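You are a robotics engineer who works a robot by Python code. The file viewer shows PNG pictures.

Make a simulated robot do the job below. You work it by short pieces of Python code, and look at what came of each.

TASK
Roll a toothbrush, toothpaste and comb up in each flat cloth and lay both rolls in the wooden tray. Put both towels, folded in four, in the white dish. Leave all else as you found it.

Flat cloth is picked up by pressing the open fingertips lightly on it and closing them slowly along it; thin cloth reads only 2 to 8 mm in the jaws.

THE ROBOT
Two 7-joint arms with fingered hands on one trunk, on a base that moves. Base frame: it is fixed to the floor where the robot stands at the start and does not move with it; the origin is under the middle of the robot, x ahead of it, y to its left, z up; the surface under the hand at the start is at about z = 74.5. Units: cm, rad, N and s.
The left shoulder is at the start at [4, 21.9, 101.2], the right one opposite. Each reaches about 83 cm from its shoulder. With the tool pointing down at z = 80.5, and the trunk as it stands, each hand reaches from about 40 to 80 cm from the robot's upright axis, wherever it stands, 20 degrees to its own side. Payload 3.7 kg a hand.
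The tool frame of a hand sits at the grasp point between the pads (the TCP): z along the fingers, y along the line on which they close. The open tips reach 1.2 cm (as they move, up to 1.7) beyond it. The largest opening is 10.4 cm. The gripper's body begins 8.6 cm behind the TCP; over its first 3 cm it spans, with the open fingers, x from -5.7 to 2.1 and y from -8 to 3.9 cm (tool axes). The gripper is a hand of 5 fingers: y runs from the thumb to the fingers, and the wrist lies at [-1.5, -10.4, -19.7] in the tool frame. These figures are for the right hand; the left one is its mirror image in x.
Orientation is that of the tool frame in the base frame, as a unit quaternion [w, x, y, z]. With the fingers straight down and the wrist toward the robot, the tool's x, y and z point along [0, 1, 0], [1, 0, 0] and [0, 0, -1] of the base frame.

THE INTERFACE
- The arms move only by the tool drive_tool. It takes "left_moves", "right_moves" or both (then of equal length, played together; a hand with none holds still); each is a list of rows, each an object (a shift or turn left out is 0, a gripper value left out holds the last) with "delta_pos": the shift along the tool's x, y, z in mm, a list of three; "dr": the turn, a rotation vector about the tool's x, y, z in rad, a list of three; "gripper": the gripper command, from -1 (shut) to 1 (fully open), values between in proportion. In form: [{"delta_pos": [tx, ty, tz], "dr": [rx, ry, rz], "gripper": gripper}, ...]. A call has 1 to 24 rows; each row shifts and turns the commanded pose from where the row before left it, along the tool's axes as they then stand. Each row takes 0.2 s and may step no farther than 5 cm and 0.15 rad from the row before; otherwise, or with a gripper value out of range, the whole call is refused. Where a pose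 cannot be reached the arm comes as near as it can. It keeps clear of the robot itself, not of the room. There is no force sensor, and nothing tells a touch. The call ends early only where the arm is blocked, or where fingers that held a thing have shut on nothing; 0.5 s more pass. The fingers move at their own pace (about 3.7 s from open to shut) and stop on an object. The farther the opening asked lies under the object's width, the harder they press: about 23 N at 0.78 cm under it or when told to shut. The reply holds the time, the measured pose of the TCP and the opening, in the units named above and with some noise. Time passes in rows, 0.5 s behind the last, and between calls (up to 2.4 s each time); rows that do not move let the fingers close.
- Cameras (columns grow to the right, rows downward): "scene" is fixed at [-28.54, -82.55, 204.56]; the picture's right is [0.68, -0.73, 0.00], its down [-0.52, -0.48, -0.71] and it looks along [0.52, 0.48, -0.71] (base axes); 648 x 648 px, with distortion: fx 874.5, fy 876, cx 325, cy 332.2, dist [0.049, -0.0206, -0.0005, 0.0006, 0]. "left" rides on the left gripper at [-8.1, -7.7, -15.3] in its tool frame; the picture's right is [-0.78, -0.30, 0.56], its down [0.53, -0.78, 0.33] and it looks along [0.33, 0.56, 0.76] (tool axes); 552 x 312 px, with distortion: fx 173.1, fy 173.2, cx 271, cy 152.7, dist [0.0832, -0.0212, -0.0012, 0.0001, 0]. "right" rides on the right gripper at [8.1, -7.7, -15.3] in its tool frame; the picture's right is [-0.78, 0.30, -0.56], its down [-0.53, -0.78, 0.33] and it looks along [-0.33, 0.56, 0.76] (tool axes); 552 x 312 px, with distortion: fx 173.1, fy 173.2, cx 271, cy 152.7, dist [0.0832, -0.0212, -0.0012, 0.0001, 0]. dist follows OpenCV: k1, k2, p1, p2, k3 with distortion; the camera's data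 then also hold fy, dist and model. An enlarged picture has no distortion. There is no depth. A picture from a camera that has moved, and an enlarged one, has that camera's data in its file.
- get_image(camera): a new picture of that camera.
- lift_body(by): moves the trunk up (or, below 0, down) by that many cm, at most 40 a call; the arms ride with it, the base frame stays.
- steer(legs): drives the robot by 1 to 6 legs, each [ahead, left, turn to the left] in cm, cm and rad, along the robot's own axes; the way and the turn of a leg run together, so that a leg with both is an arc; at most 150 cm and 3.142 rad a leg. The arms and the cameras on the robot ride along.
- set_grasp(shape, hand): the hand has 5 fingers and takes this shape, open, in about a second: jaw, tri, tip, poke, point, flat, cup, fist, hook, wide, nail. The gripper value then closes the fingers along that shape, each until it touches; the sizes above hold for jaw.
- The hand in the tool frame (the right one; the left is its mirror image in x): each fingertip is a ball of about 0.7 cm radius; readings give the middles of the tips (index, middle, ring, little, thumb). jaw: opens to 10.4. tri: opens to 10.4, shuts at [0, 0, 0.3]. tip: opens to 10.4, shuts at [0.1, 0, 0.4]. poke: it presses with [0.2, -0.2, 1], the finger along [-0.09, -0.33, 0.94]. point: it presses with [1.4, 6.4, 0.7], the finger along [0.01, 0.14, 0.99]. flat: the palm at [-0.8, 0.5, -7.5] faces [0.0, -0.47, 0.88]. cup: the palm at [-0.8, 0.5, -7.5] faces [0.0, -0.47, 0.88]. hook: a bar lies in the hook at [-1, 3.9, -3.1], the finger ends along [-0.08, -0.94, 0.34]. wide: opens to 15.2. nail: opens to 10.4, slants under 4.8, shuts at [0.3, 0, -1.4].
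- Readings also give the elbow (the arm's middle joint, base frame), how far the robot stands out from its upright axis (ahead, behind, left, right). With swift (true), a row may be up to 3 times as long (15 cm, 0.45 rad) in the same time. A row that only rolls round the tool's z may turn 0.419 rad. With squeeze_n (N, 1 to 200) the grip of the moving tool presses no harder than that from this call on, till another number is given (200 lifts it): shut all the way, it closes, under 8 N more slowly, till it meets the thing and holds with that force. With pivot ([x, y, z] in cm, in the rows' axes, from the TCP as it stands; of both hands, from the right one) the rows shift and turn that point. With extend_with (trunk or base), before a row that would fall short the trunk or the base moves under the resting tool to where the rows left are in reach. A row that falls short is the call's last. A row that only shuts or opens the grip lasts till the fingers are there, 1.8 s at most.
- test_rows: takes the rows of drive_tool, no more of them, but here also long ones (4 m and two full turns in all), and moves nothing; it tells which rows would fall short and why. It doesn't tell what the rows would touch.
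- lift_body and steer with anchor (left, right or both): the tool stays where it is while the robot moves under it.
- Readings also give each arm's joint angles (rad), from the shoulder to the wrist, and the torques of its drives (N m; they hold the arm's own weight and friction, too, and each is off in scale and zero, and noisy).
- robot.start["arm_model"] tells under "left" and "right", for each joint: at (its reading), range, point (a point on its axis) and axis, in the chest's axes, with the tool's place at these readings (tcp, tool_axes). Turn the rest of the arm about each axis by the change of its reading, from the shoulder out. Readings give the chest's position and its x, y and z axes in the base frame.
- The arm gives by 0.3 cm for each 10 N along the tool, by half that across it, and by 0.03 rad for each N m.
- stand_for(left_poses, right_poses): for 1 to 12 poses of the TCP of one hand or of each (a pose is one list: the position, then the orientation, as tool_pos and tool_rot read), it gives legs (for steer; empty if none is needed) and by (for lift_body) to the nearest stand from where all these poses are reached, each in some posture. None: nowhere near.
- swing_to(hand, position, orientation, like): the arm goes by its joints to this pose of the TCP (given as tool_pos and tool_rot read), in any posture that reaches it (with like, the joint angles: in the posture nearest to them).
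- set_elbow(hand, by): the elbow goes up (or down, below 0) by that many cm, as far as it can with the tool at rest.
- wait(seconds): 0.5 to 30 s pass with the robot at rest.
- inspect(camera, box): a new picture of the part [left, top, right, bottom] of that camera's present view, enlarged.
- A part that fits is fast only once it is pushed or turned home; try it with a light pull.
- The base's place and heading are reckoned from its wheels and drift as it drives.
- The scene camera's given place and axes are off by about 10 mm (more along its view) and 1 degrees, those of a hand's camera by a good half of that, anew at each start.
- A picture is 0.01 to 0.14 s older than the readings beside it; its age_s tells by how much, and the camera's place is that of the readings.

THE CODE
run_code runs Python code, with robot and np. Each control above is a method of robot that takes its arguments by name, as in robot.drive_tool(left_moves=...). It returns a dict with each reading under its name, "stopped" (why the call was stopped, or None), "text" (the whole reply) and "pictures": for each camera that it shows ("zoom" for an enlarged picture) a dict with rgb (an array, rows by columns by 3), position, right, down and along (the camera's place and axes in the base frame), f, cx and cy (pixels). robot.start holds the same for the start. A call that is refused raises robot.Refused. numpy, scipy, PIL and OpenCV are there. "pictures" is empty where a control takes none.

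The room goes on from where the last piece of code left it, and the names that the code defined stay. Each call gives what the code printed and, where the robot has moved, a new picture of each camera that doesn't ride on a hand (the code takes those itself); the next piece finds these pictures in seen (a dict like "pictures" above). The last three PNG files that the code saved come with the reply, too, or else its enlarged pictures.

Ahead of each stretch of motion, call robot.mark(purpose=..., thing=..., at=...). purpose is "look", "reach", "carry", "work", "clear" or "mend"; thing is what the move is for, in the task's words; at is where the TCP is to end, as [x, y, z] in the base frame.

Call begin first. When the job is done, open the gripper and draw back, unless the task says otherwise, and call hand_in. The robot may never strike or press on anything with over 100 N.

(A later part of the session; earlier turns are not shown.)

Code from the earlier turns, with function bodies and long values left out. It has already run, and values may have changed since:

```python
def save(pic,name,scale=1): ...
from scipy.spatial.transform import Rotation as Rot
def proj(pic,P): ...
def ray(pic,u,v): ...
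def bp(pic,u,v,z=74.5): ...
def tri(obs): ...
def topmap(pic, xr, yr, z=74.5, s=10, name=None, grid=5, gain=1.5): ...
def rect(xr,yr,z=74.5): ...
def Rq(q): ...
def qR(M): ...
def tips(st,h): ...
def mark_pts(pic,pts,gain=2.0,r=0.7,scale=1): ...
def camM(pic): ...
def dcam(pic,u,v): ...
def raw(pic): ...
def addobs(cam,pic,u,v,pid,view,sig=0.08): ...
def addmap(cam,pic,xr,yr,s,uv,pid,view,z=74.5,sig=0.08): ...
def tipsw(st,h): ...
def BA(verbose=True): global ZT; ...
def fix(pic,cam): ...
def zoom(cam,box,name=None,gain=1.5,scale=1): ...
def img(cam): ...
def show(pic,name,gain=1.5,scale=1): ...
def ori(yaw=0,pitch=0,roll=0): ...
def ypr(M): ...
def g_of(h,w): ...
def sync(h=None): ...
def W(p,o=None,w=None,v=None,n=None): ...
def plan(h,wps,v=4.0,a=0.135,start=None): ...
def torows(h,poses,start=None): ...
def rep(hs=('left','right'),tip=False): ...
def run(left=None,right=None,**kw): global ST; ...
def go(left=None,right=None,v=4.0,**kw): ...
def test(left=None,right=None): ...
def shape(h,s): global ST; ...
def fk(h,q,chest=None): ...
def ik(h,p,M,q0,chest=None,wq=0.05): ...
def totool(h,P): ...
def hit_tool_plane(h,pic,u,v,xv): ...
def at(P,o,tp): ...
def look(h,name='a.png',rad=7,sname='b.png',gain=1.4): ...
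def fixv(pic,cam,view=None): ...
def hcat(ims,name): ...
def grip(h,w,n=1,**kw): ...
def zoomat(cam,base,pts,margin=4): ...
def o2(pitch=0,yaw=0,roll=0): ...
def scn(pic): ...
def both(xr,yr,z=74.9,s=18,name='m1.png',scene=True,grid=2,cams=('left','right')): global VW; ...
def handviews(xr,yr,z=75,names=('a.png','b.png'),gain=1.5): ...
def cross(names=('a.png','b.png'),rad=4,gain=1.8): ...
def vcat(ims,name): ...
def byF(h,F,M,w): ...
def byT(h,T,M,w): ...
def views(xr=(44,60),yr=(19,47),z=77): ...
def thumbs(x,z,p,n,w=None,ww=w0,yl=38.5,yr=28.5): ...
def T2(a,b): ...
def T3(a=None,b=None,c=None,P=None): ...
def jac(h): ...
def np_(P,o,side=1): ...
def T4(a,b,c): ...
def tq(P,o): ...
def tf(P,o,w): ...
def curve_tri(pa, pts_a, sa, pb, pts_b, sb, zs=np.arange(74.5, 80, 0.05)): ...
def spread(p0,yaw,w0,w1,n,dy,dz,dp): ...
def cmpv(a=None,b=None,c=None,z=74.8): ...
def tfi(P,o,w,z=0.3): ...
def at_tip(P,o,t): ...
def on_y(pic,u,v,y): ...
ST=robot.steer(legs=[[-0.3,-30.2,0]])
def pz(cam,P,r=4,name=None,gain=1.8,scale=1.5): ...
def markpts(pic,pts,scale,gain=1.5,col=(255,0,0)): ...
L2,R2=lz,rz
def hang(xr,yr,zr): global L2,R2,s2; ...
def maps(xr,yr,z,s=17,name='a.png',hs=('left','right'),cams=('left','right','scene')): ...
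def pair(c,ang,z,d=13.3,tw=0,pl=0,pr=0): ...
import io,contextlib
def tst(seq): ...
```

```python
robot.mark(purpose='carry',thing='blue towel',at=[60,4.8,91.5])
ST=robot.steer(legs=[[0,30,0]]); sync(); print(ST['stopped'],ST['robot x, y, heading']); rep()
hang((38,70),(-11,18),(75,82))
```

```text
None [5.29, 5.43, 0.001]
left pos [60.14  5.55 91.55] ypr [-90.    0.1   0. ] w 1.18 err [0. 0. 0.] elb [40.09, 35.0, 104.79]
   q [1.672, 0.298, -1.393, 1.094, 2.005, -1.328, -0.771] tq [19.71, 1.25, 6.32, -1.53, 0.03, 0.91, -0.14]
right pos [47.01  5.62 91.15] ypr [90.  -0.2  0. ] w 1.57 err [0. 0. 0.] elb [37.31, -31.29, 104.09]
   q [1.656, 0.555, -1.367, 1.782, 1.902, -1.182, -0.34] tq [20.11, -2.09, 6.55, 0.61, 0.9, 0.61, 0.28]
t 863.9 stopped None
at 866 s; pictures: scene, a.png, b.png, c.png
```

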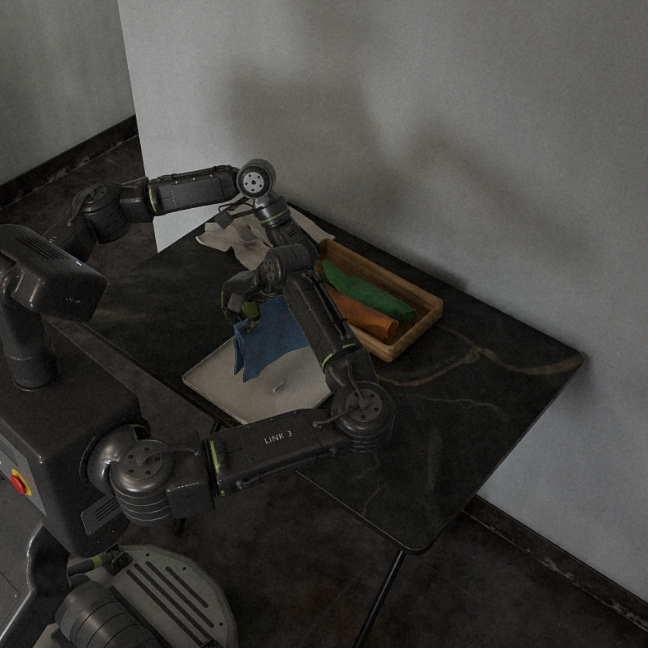

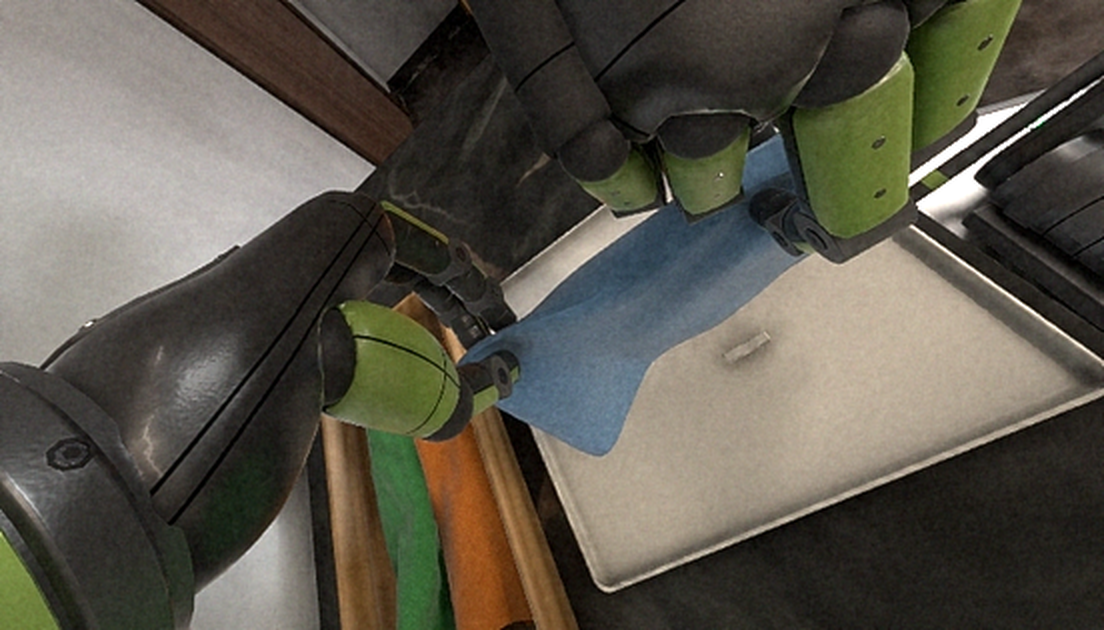

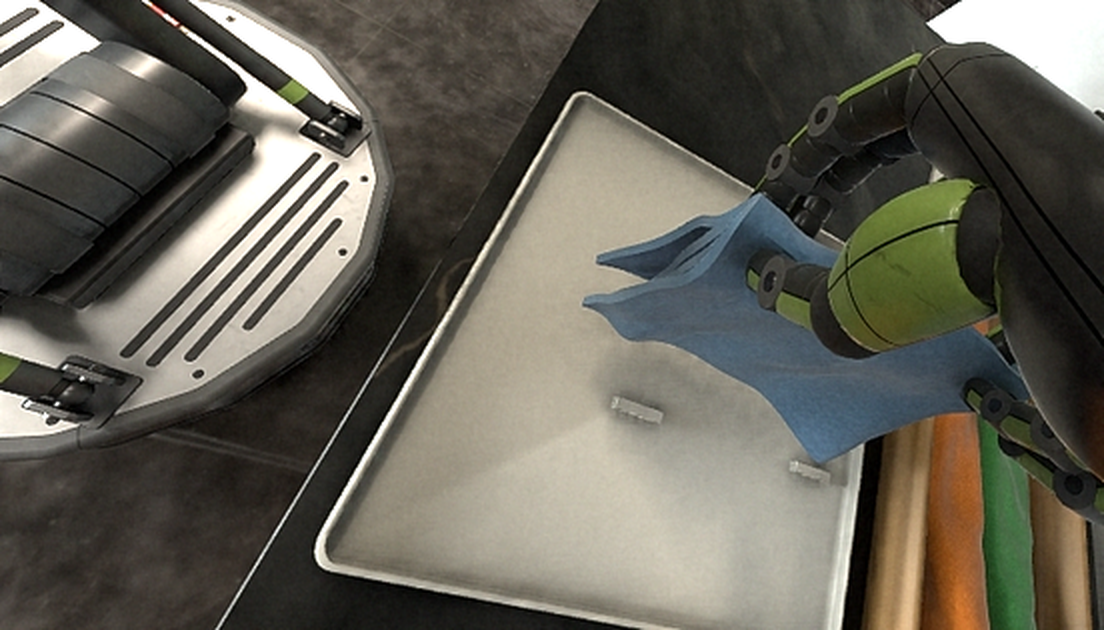

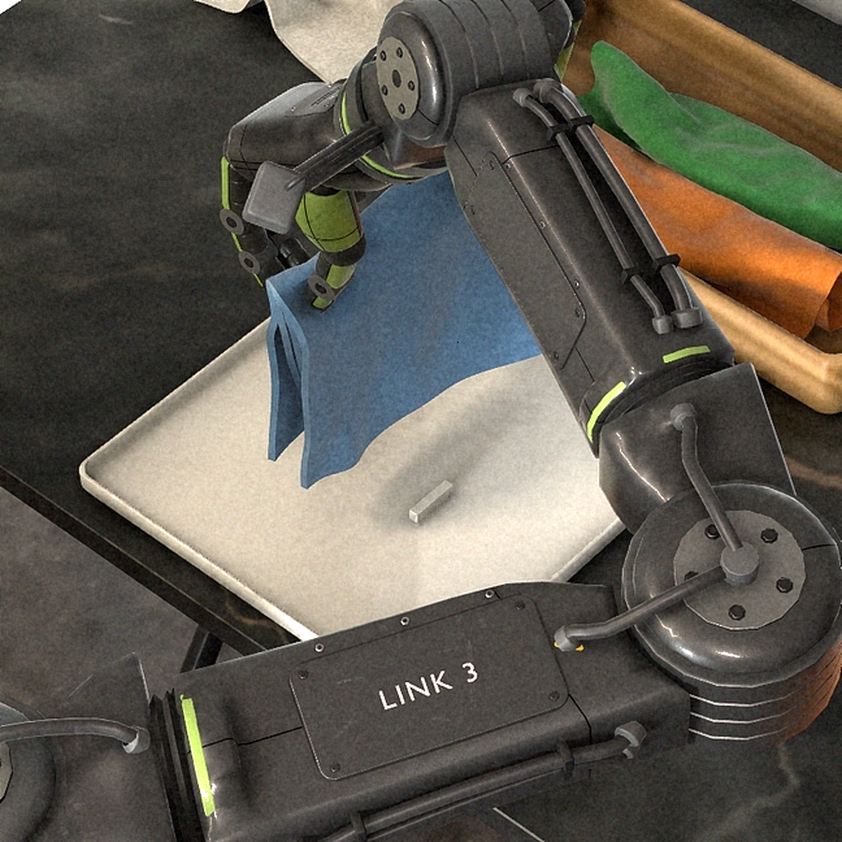

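```python
maps((36,70),(-12,20),76.1,s=18)
print('near-left');cmpv(None,(580,92),(80,470),76.1)
print('near-right');cmpv(None,(320,563),None,76.1)
print('far-left');cmpv((605,592),None,None,76.1)
print('rib');cmpv(None,(637,410),(431,498),75.7)
print('hang -y',T3(None,(583,302),(305,486)),'+y',T3(None,(597,262),(272,459)))
```

```text
near-left
[('R', array([38.89, 15.89, 76.1 ])), ('S', array([38.91, 14.96, 76.1 ]))]
near-right
[('R', array([40.58, -8.2 , 76.1 ]))]
far-left
[('L', array([66.16, 17.  , 76.1 ]))]
rib
[('R', array([50.52,  1.06, 75.7 ])), ('S', array([50.65,  0.07, 75.7 ]))]
hang -y (array([44.82,  3.99, 78.35]), array([0.34, 0.34])) +y (array([44.16,  5.63, 79.81]), array([0.3, 0.3]))
at 866 s; pictures: a.png
```

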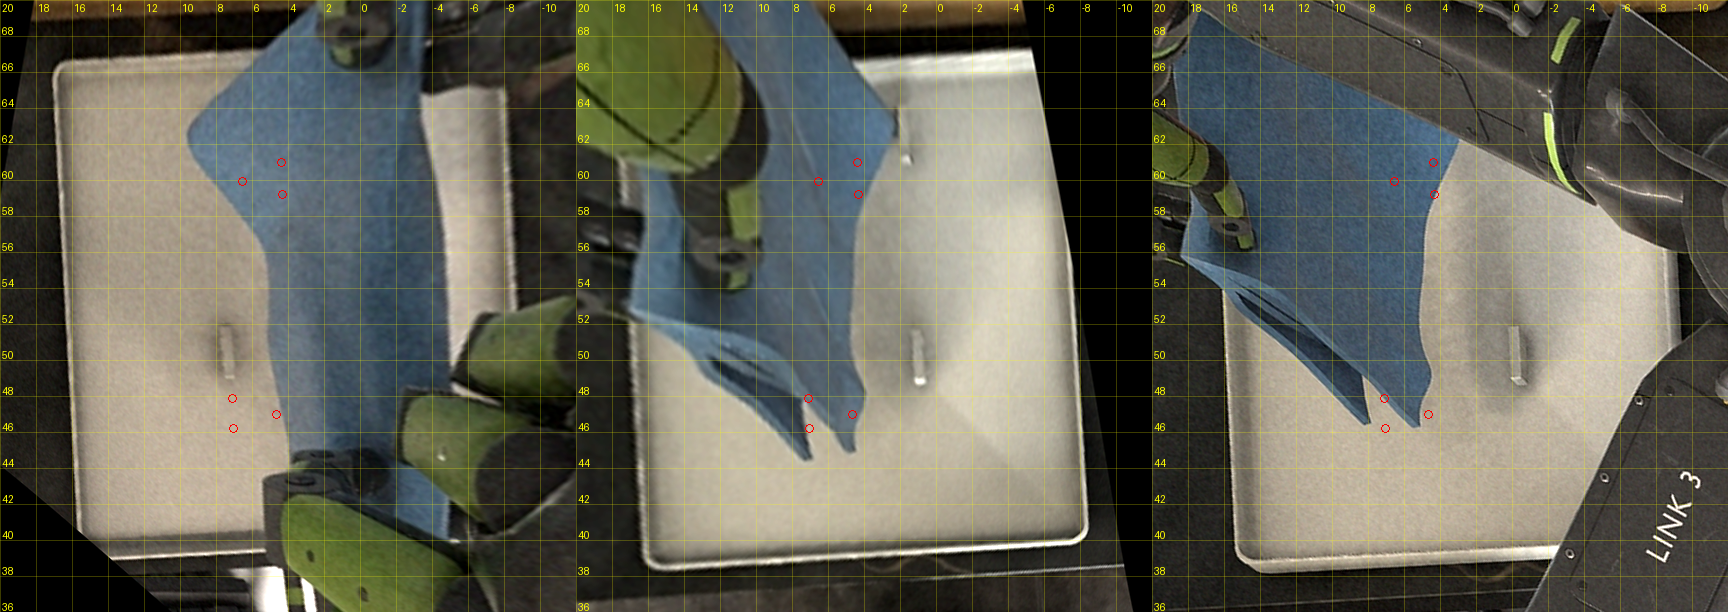

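```python
DR=np.array([0.03,1.2,0])
def seqw(lst,d=13.3):
    Lw=[];Rw=[]
    for c,ang,z,a,n in lst:
        l,r=pair(c,ang,z,d=d,pl=a,pr=a); l['n']=r['n']=n; Lw.append(l);Rw.append(r)
    return Lw,Rw
A=[((53.6,10),1.5,89.3,0,3),((53.6,6.8),2.3,87.6,0,3),((53.6,3.6),2.3,86.3,3,2),((53.6,0),2.3,83.5,9,3)]
B=[((53.6,-3.3),2.3,80.4,15,3),((53.6,-5.6),2.3,78.3,20,3)]
test(*seqw(A+B))
robot.mark(purpose='carry',thing='blue towel',at=[60.2,-5.3,78.3])
Lw,Rw=seqw(A); go(left=Lw,right=Rw); rep()
hang((42,66),(-9,10),(75,84))
```

```text
every row is in reach
left fingertips at the last pose, as now bent (base frame): [[59.4, -6.5, 77.5], [61.2, -6.4, 77.6], [62.8, -7.1, 84.7], [64.0, -7.3, 85.2], [60.0, -4.4, 78.5]]
right fingertips at the last pose, as now bent (base frame): [[46.0, -4.5, 78.1], [47.7, -4.4, 78.0], [49.5, -8.5, 83.9], [50.7, -8.7, 84.3], [46.9, -6.8, 77.5]]
left pos [60.17  0.07 83.43] ypr [-87.6   9.2  -0.2] w 0.96 err [-0.07 -0.2  -0.07] elb [41.21, 28.81, 102.79]
   q [1.616, 0.101, -1.525, 0.988, 1.878, -1.25, -0.681] tq [20.82, 1.4, 5.84, -1.63, -0.36, 0.84, -0.1]
right pos [46.96 -0.42 83.13] ypr [92.2 -9.2 -0.2] w 1.57 err [ 0.   -0.15  0.03] elb [32.52, -37.8, 97.4]
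   q [1.386, 0.81, -1.335, 1.878, 1.936, -1.03, -0.661] tq [17.31, 0.29, 6.29, 2.14, 0.94, 0.44, 0.29]
t 868.8 stopped None
at 869 s; pictures: scene, a.png, b.png, c.png
```

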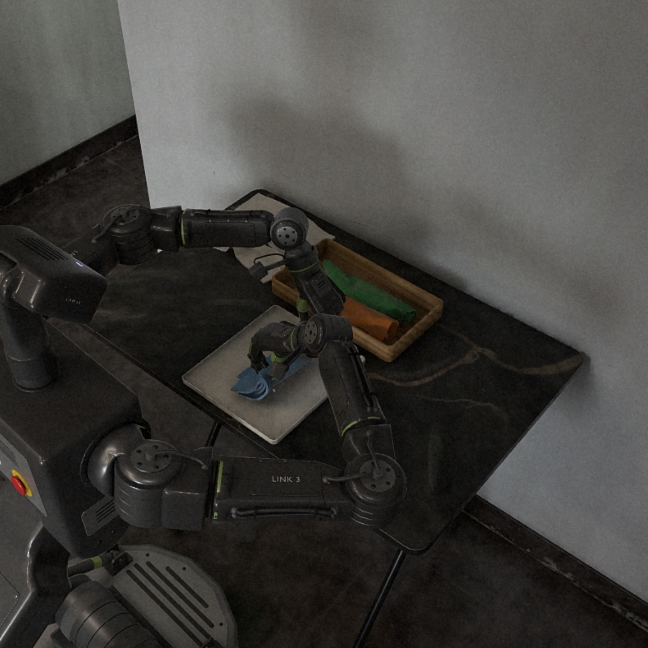

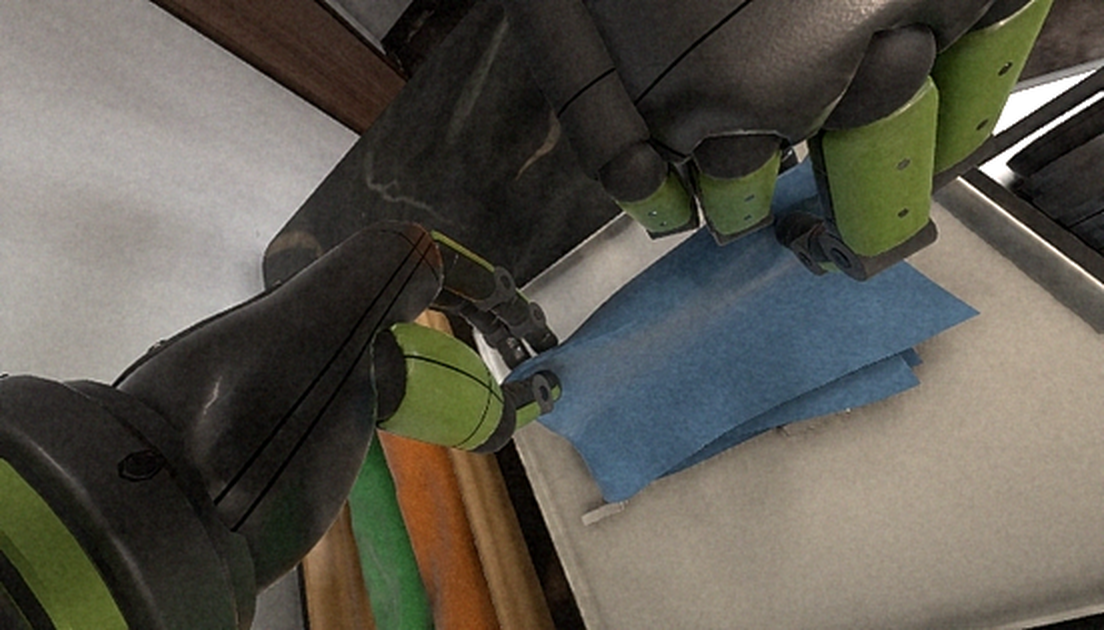

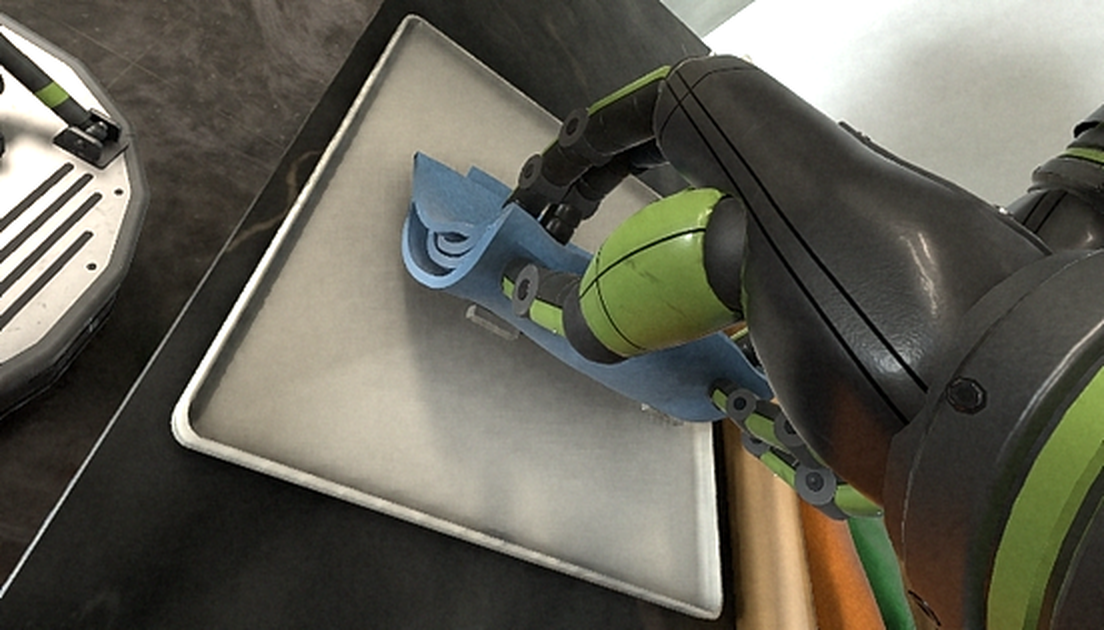

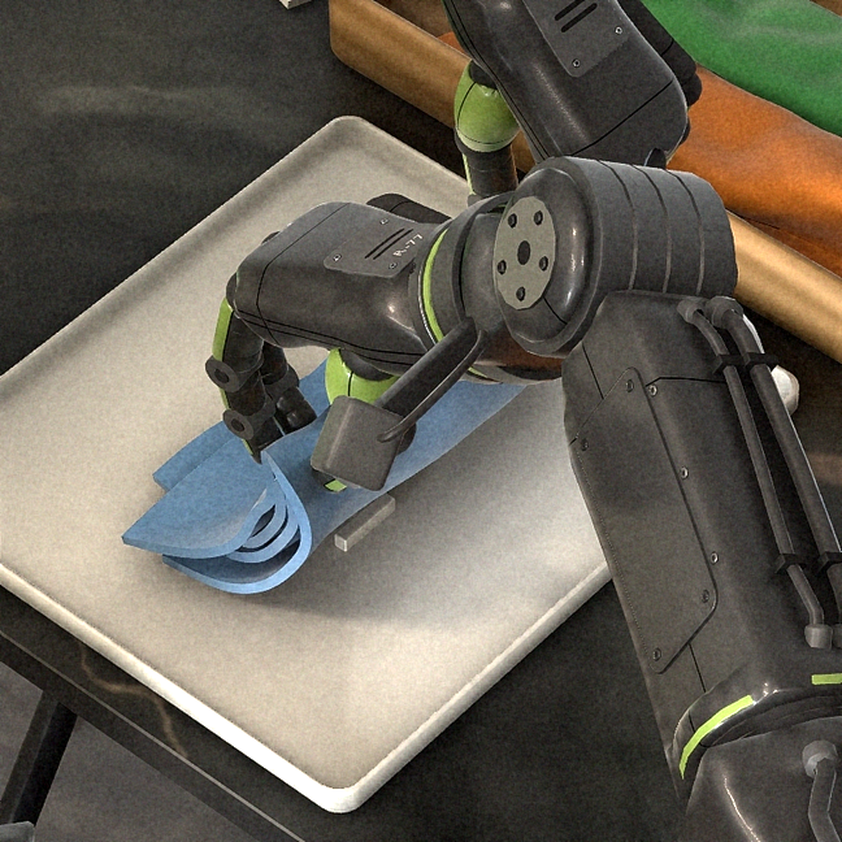

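```python
Lw,Rw=seqw([((53.6,-3.3),2.3,80.6,15,3),((53.6,-5.5),2.3,78.4,20,3)]); go(left=Lw,right=Rw); rep(tip=True)
hang((42,66),(-10,9),(75,80))
```

```text
left pos [60.2  -5.47 78.39] ypr [-87.8  20.   -0.2] w 0.93 err [-0.04 -0.24 -0.01] elb [39.58, 17.4, 101.1]
   q [1.567, -0.262, -1.6, 0.536, 1.799, -1.333, -0.759] tq [20.21, 1.5, 3.21, -1.59, -0.36, 0.78, -0.12]
   tips [[-0.79, 1.07, 0.41], [0.9, 1.15, 0.3], [2.52, -0.46, -6.63], [3.74, -0.47, -7.11], [-0.25, -0.95, 0.22]]
right pos [47.02 -5.94 78.04] ypr [ 92.2 -19.9  -0.4] w 1.57 err [ 0.06 -0.17  0.04] elb [26.9, -41.69, 93.81]
   q [1.131, 0.991, -1.258, 1.822, 2.161, -0.953, -1.1] tq [15.98, 2.54, 5.56, 2.97, 0.97, -0.2, 0.32]
   tips [[0.8, 1.39, 0.33], [-0.83, 1.47, 0.33], [-2.48, -0.42, -6.57], [-3.7, -0.59, -6.98], [-0.13, -1.04, 0.05]]
t 870.6 stopped None
at 871 s; pictures: scene, a.png, b.png, c.png
```

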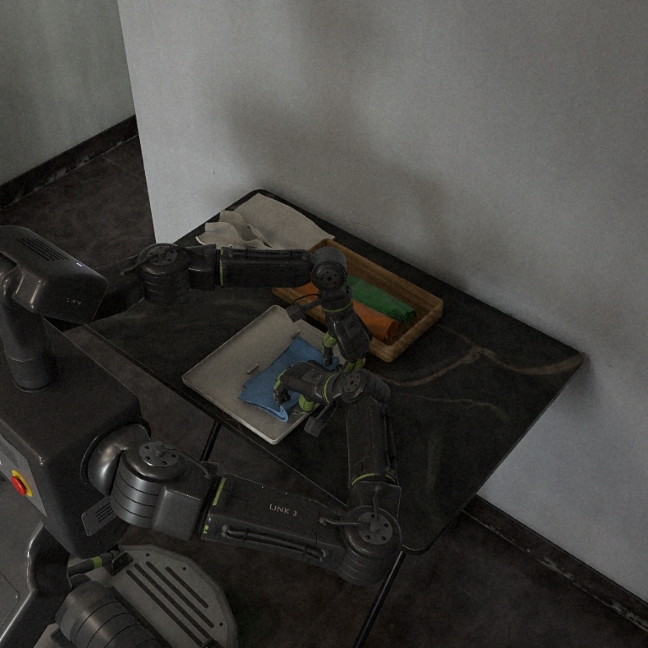

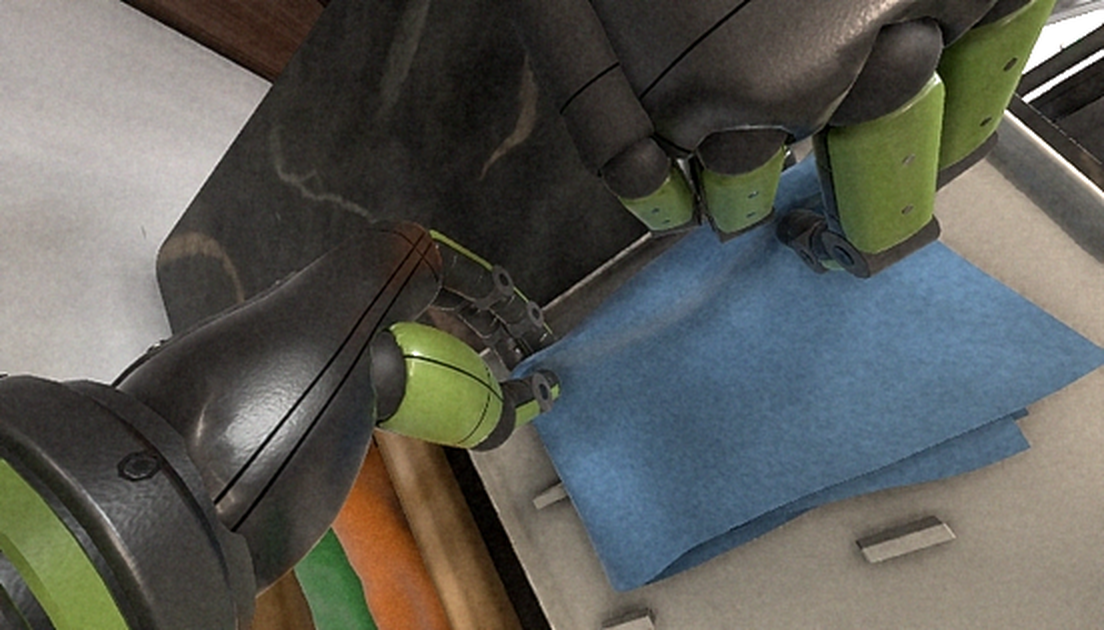

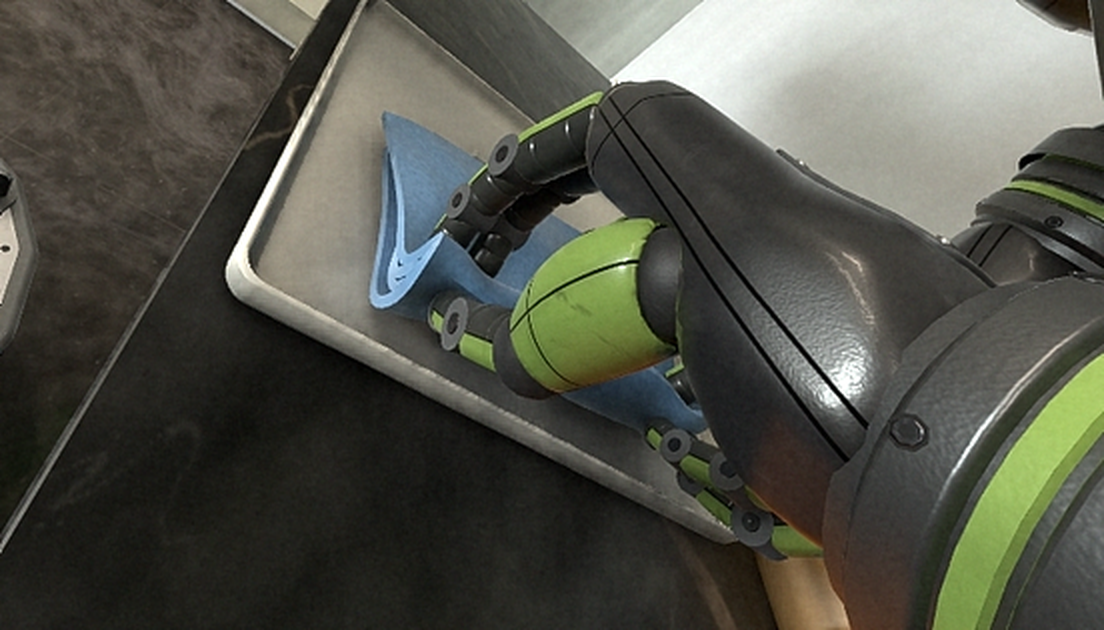

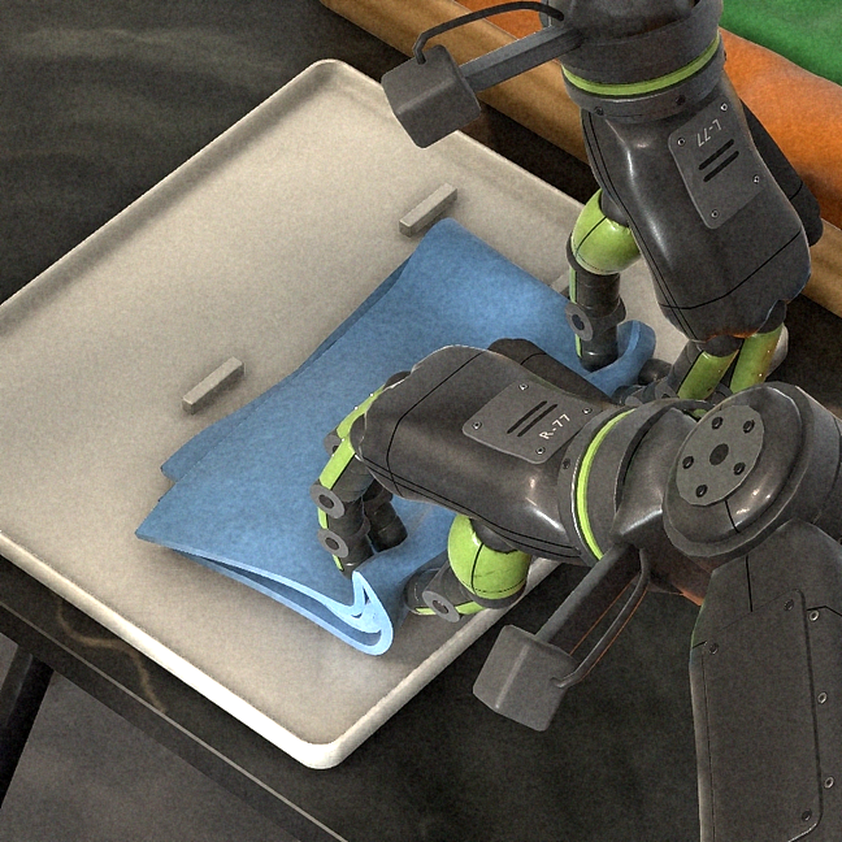

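```python
robot.mark(purpose='clear',thing='blue towel',at=[60.2,-7,84])
Lw,Rw=seqw([((53.6,-6.2),2.3,78.7,20,4),((53.6,-7.4),2.3,79.4,20,2),((53.6,-8),2.3,84,12,3)])
Lw[0]['w']=Rw[0]['w']=3.4
go(left=Lw,right=Rw); rep()
hang((42,66),(-10,9),(75,80))
```

```text
left pos [60.24 -7.77 84.04] ypr [-87.6  12.1   0. ] w 3.67 err [-0.   -0.04  0.04] elb [39.79, 18.38, 103.19]
   q [1.628, -0.23, -1.485, 0.583, 1.831, -1.328, -0.738] tq [18.99, 0.21, 4.55, -0.87, 0.4, 0.26, -0.08]
right pos [46.91 -8.22 83.63] ypr [ 92.1 -12.1  -0.1] w 3.35 err [-0.05  0.05  0.03] elb [27.4, -42.12, 96.89]
   q [1.297, 1.011, -1.229, 1.861, 2.098, -1.124, -0.895] tq [16.13, 1.67, 6.39, 1.13, 0.74, 0.74, 0.14]
t 874.3 stopped None
at 874 s; pictures: scene, a.png, b.png, c.png
```

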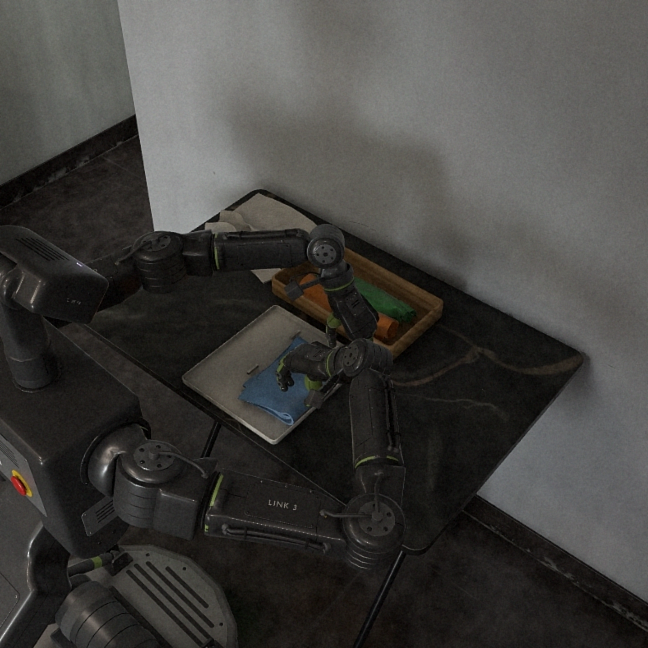

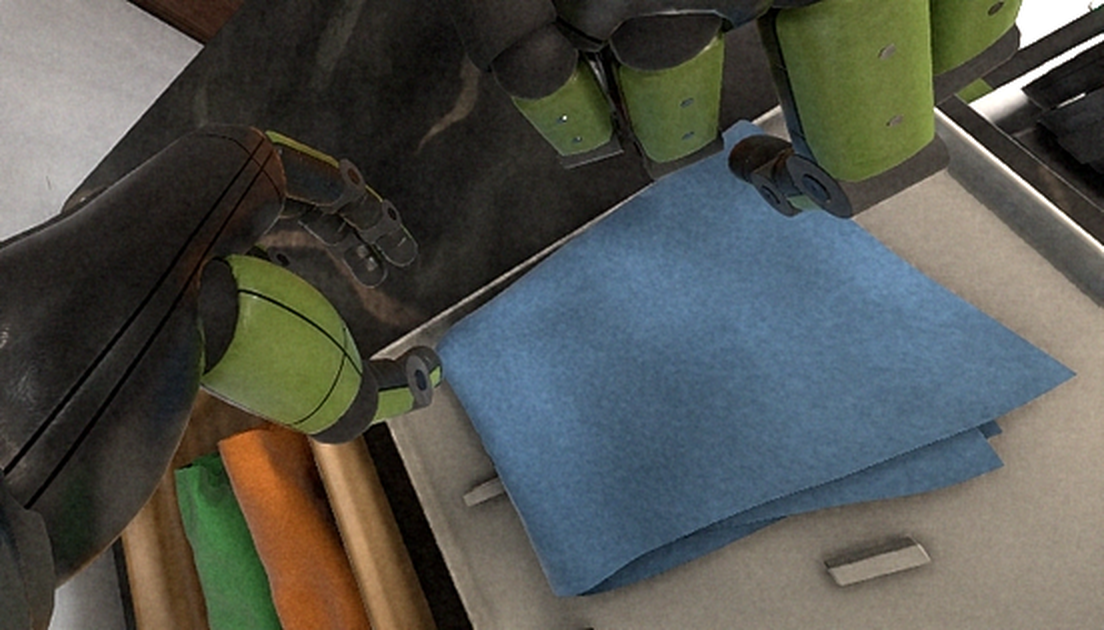

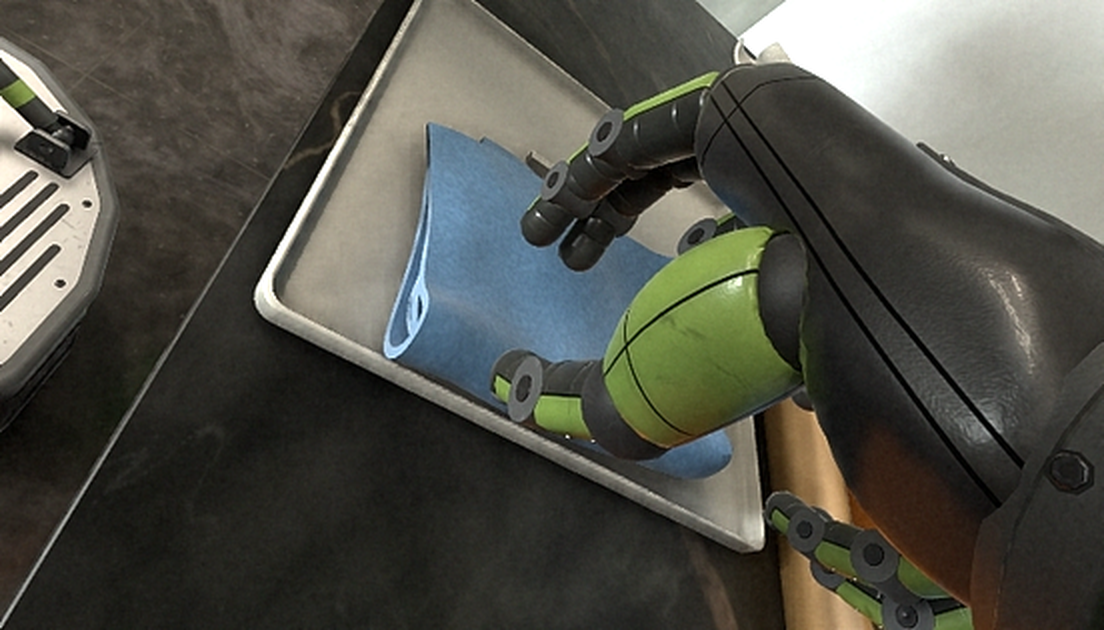

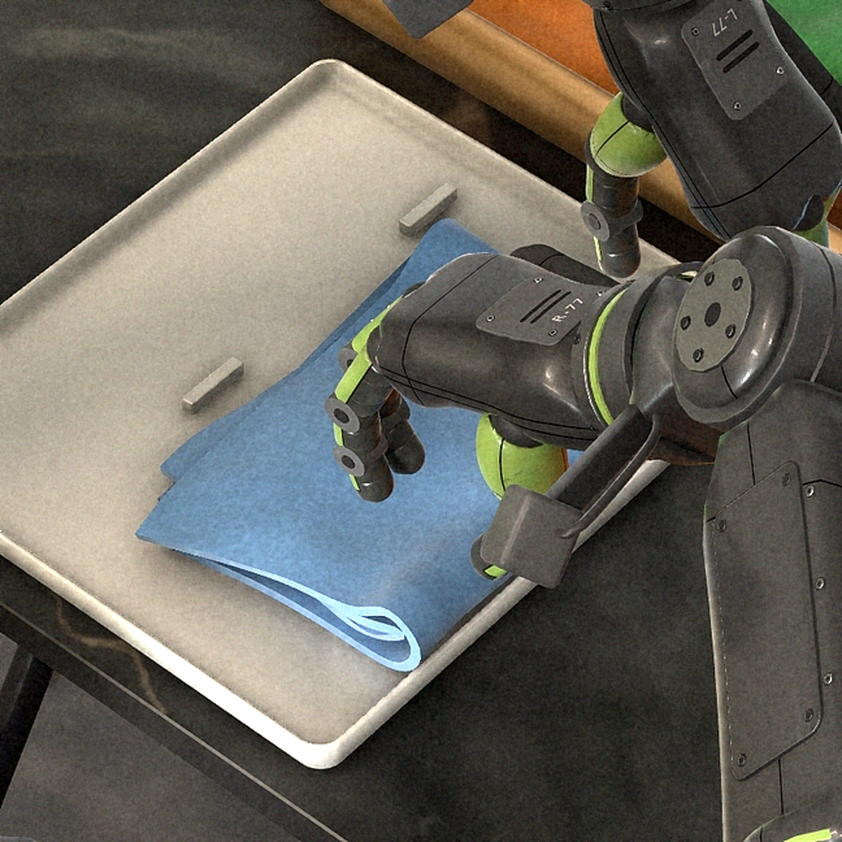

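```python
maps((36,70),(-12,20),76.0,s=18,hs=())
for nm,a,b,c,z in [('top corner',(1075,373),(427,124),(136,534),76.0),('inner',(1003,464),(482,139),(161,468),75.4),('inner2',(1001,433),None,(159,499),75.7),('far',(560,596),None,(445,218),76.2)]:
    print(nm); cmpv(a,b,c,z)
g=scn(zoomat('scene',scn(img('scene')),rect((66,98),(21,51),76))); show(g,'b.png',1.6,1.5)
```

```text
top corner
[('L', array([42.37,  3.22, 76.  ])), ('R', array([42.7 ,  4.12, 76.  ])), ('S', array([42.73,  3.92, 76.  ]))]
inner
[('L', array([45.37,  5.32, 75.4 ])), ('R', array([45.87,  6.5 , 75.4 ])), ('S', array([46.  ,  6.04, 75.4 ]))]
inner2
[('L', array([44.92,  4.35, 75.7 ])), ('S', array([44.69,  4.76, 75.7 ]))]
far
[('L', array([62.15,  5.71, 76.2 ])), ('S', array([62.56,  6.93, 76.2 ]))]
at 874 s; pictures: a.png, b.png
```

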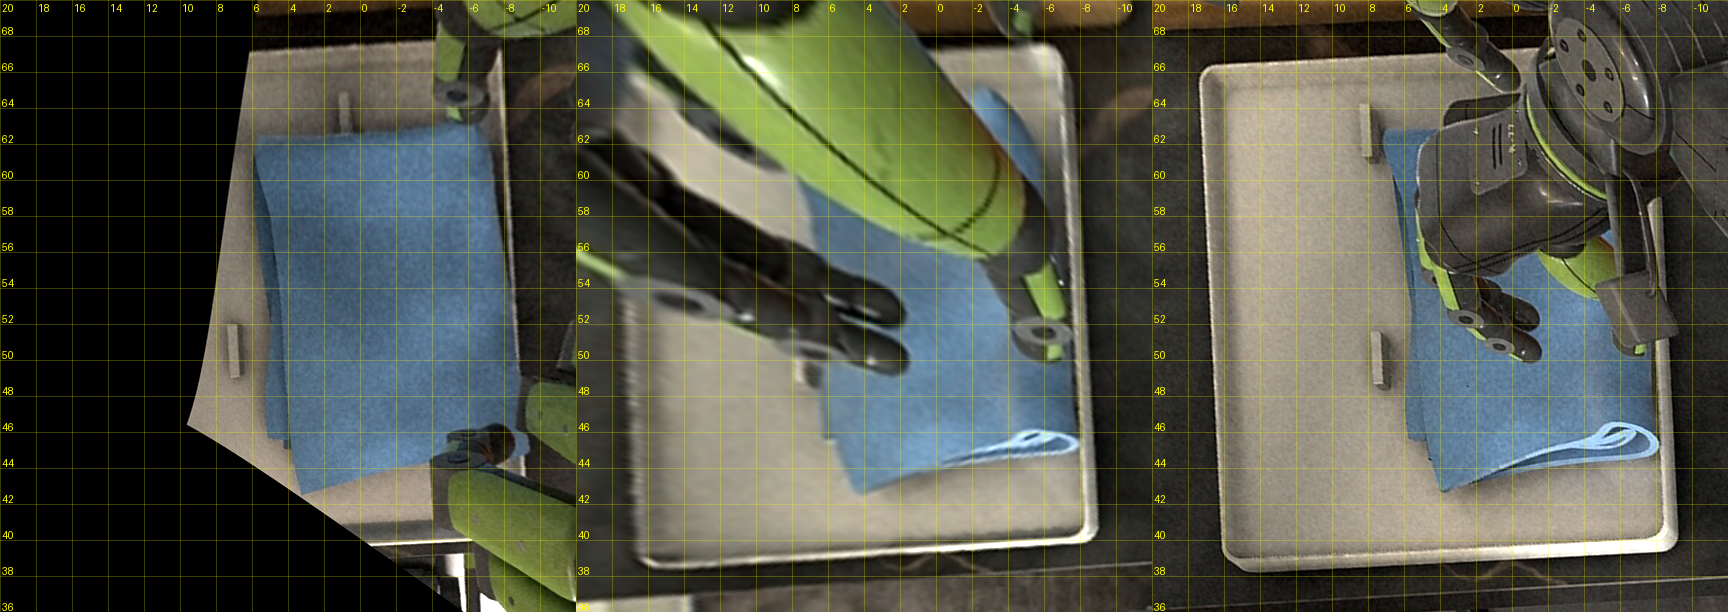

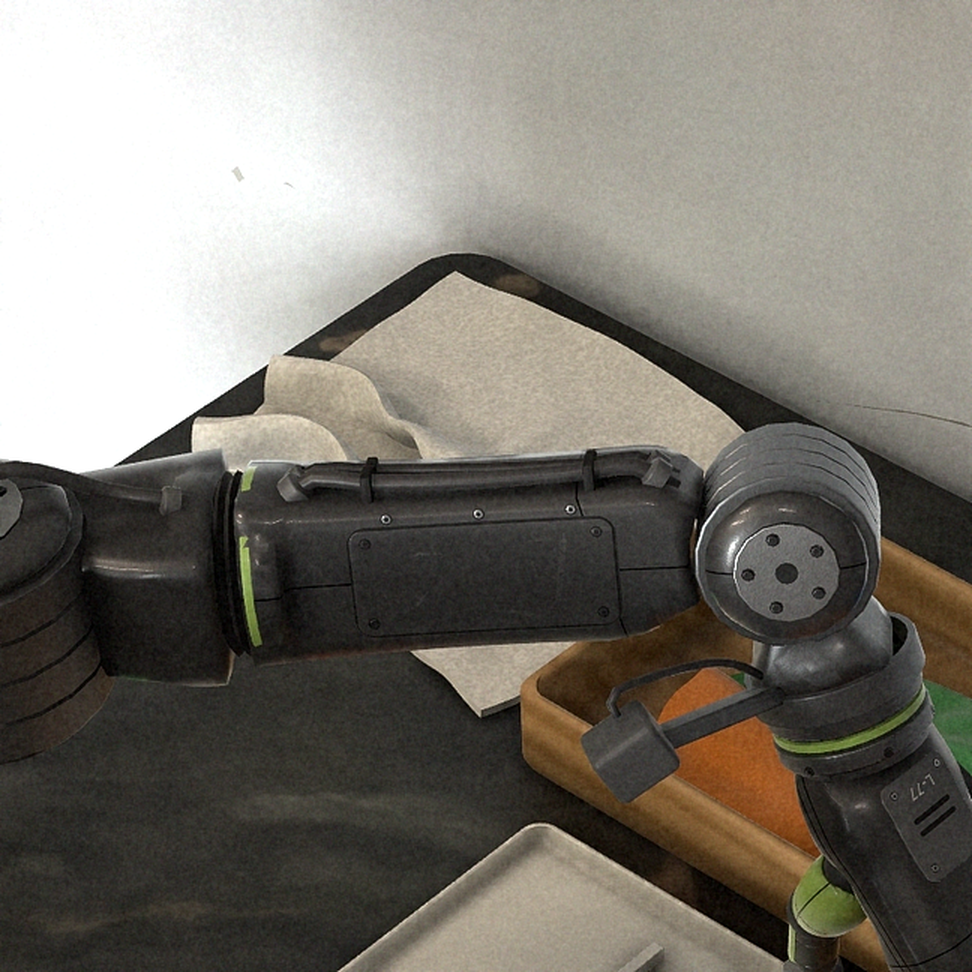

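```python
robot.mark(purpose='reach',thing='grey towel',at=[62,45,88])
Lw=[W([60,2,87.5],o2(0,-55),w=3.2,n=5),W([62,16,88],o2(0,-10),n=6)]
Rw=[W([50,-9,87],o2(0,55),w=3.2,n=5),W([62,-5,88],o2(0,12),n=6)]
go(left=Lw,right=Rw); rep()
GS=scn(zoomat('scene',scn(img('scene')),rect((66,98),(21,51),76))); show(GS,'a.png',1.6,1.5)
GL=img('left'); show(GL,'b.png',1.5,2)
```

```text
left pos [61.95 15.91 88.05] ypr [-10.1  -0.1  -0.1] w 3.17 err [-0.05 -0.09  0.05] elb [35.6, 43.72, 109.5]
   q [1.89, 0.593, -1.796, 1.688, 1.281, -1.114, 1.025] tq [16.64, -0.98, 6.86, -2.6, -0.6, 0.4, -0.1]
right pos [61.99 -4.96 88.01] ypr [11.9 -0.1 -0.2] w 3.21 err [-0.01  0.04  0.01] elb [36.3, -33.09, 103.62]
   q [1.648, 0.621, -1.466, 1.691, 1.147, -1.295, 0.906] tq [21.25, -0.34, 6.79, 0.09, -0.56, 0.67, 0.16]
t 877.6 stopped None
at 878 s; pictures: scene, a.png, b.png
```

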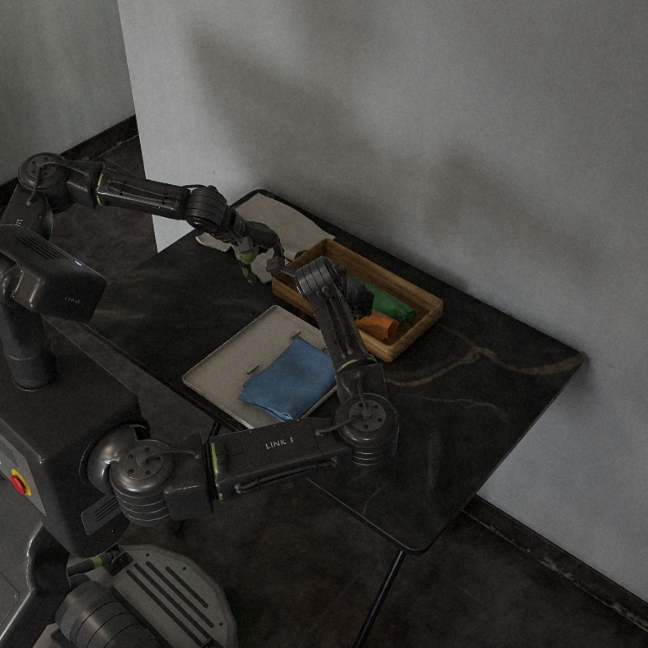

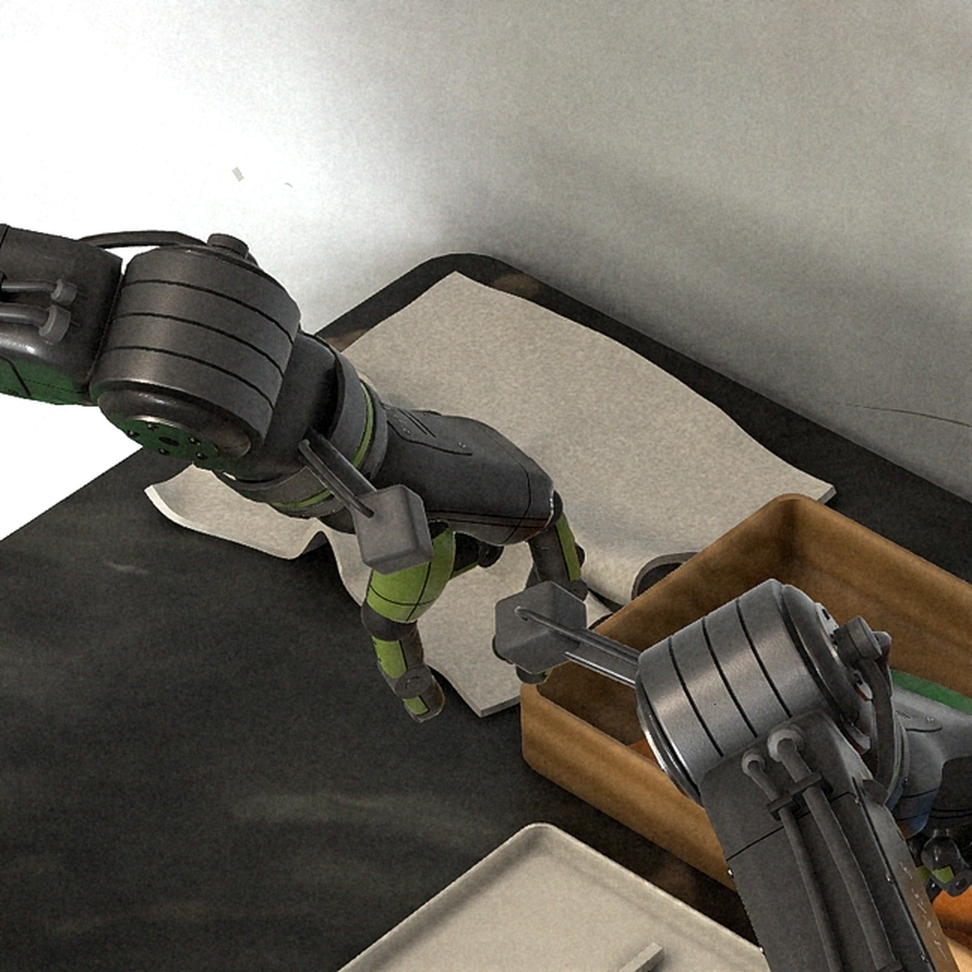

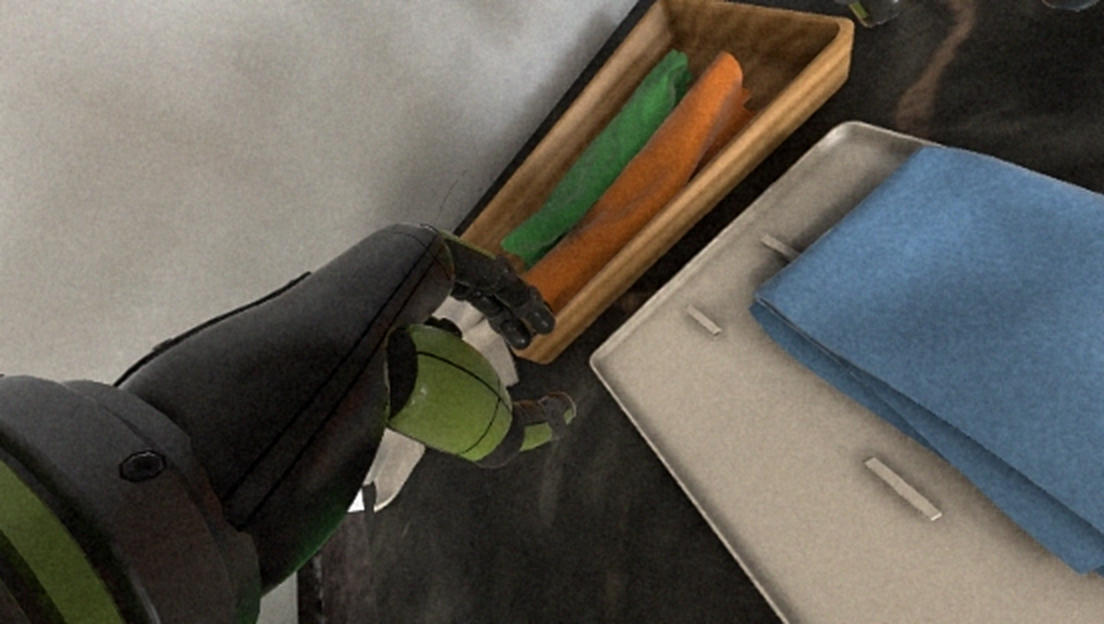

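```python
ST=robot.steer(legs=[[0,29.5,0]]); sync(); print(ST['stopped'],ST['robot x, y, heading']); rep()
hang((66,82),(22,50),(75,78))
```

```text
None [5.72, 35.32, 0.0]
left pos [62.02 45.62 88.02] ypr [-10.2  -0.1  -0.2] w 3.17 err [0. 0. 0.] elb [35.72, 73.1, 109.5]
   q [1.89, 0.588, -1.796, 1.686, 1.281, -1.114, 1.028] tq [17.45, -2.12, 7.0, -2.42, -0.64, 0.31, -0.02]
right pos [62.08 24.73 88.07] ypr [11.9 -0.  -0.4] w 3.21 err [0. 0. 0.] elb [36.31, -3.8, 103.58]
   q [1.648, 0.627, -1.466, 1.693, 1.148, -1.292, 0.902] tq [20.94, 0.85, 6.8, 0.06, -0.59, 0.65, 0.13]
t 879.5 stopped None
at 880 s; pictures: scene, a.png, b.png, c.png
```

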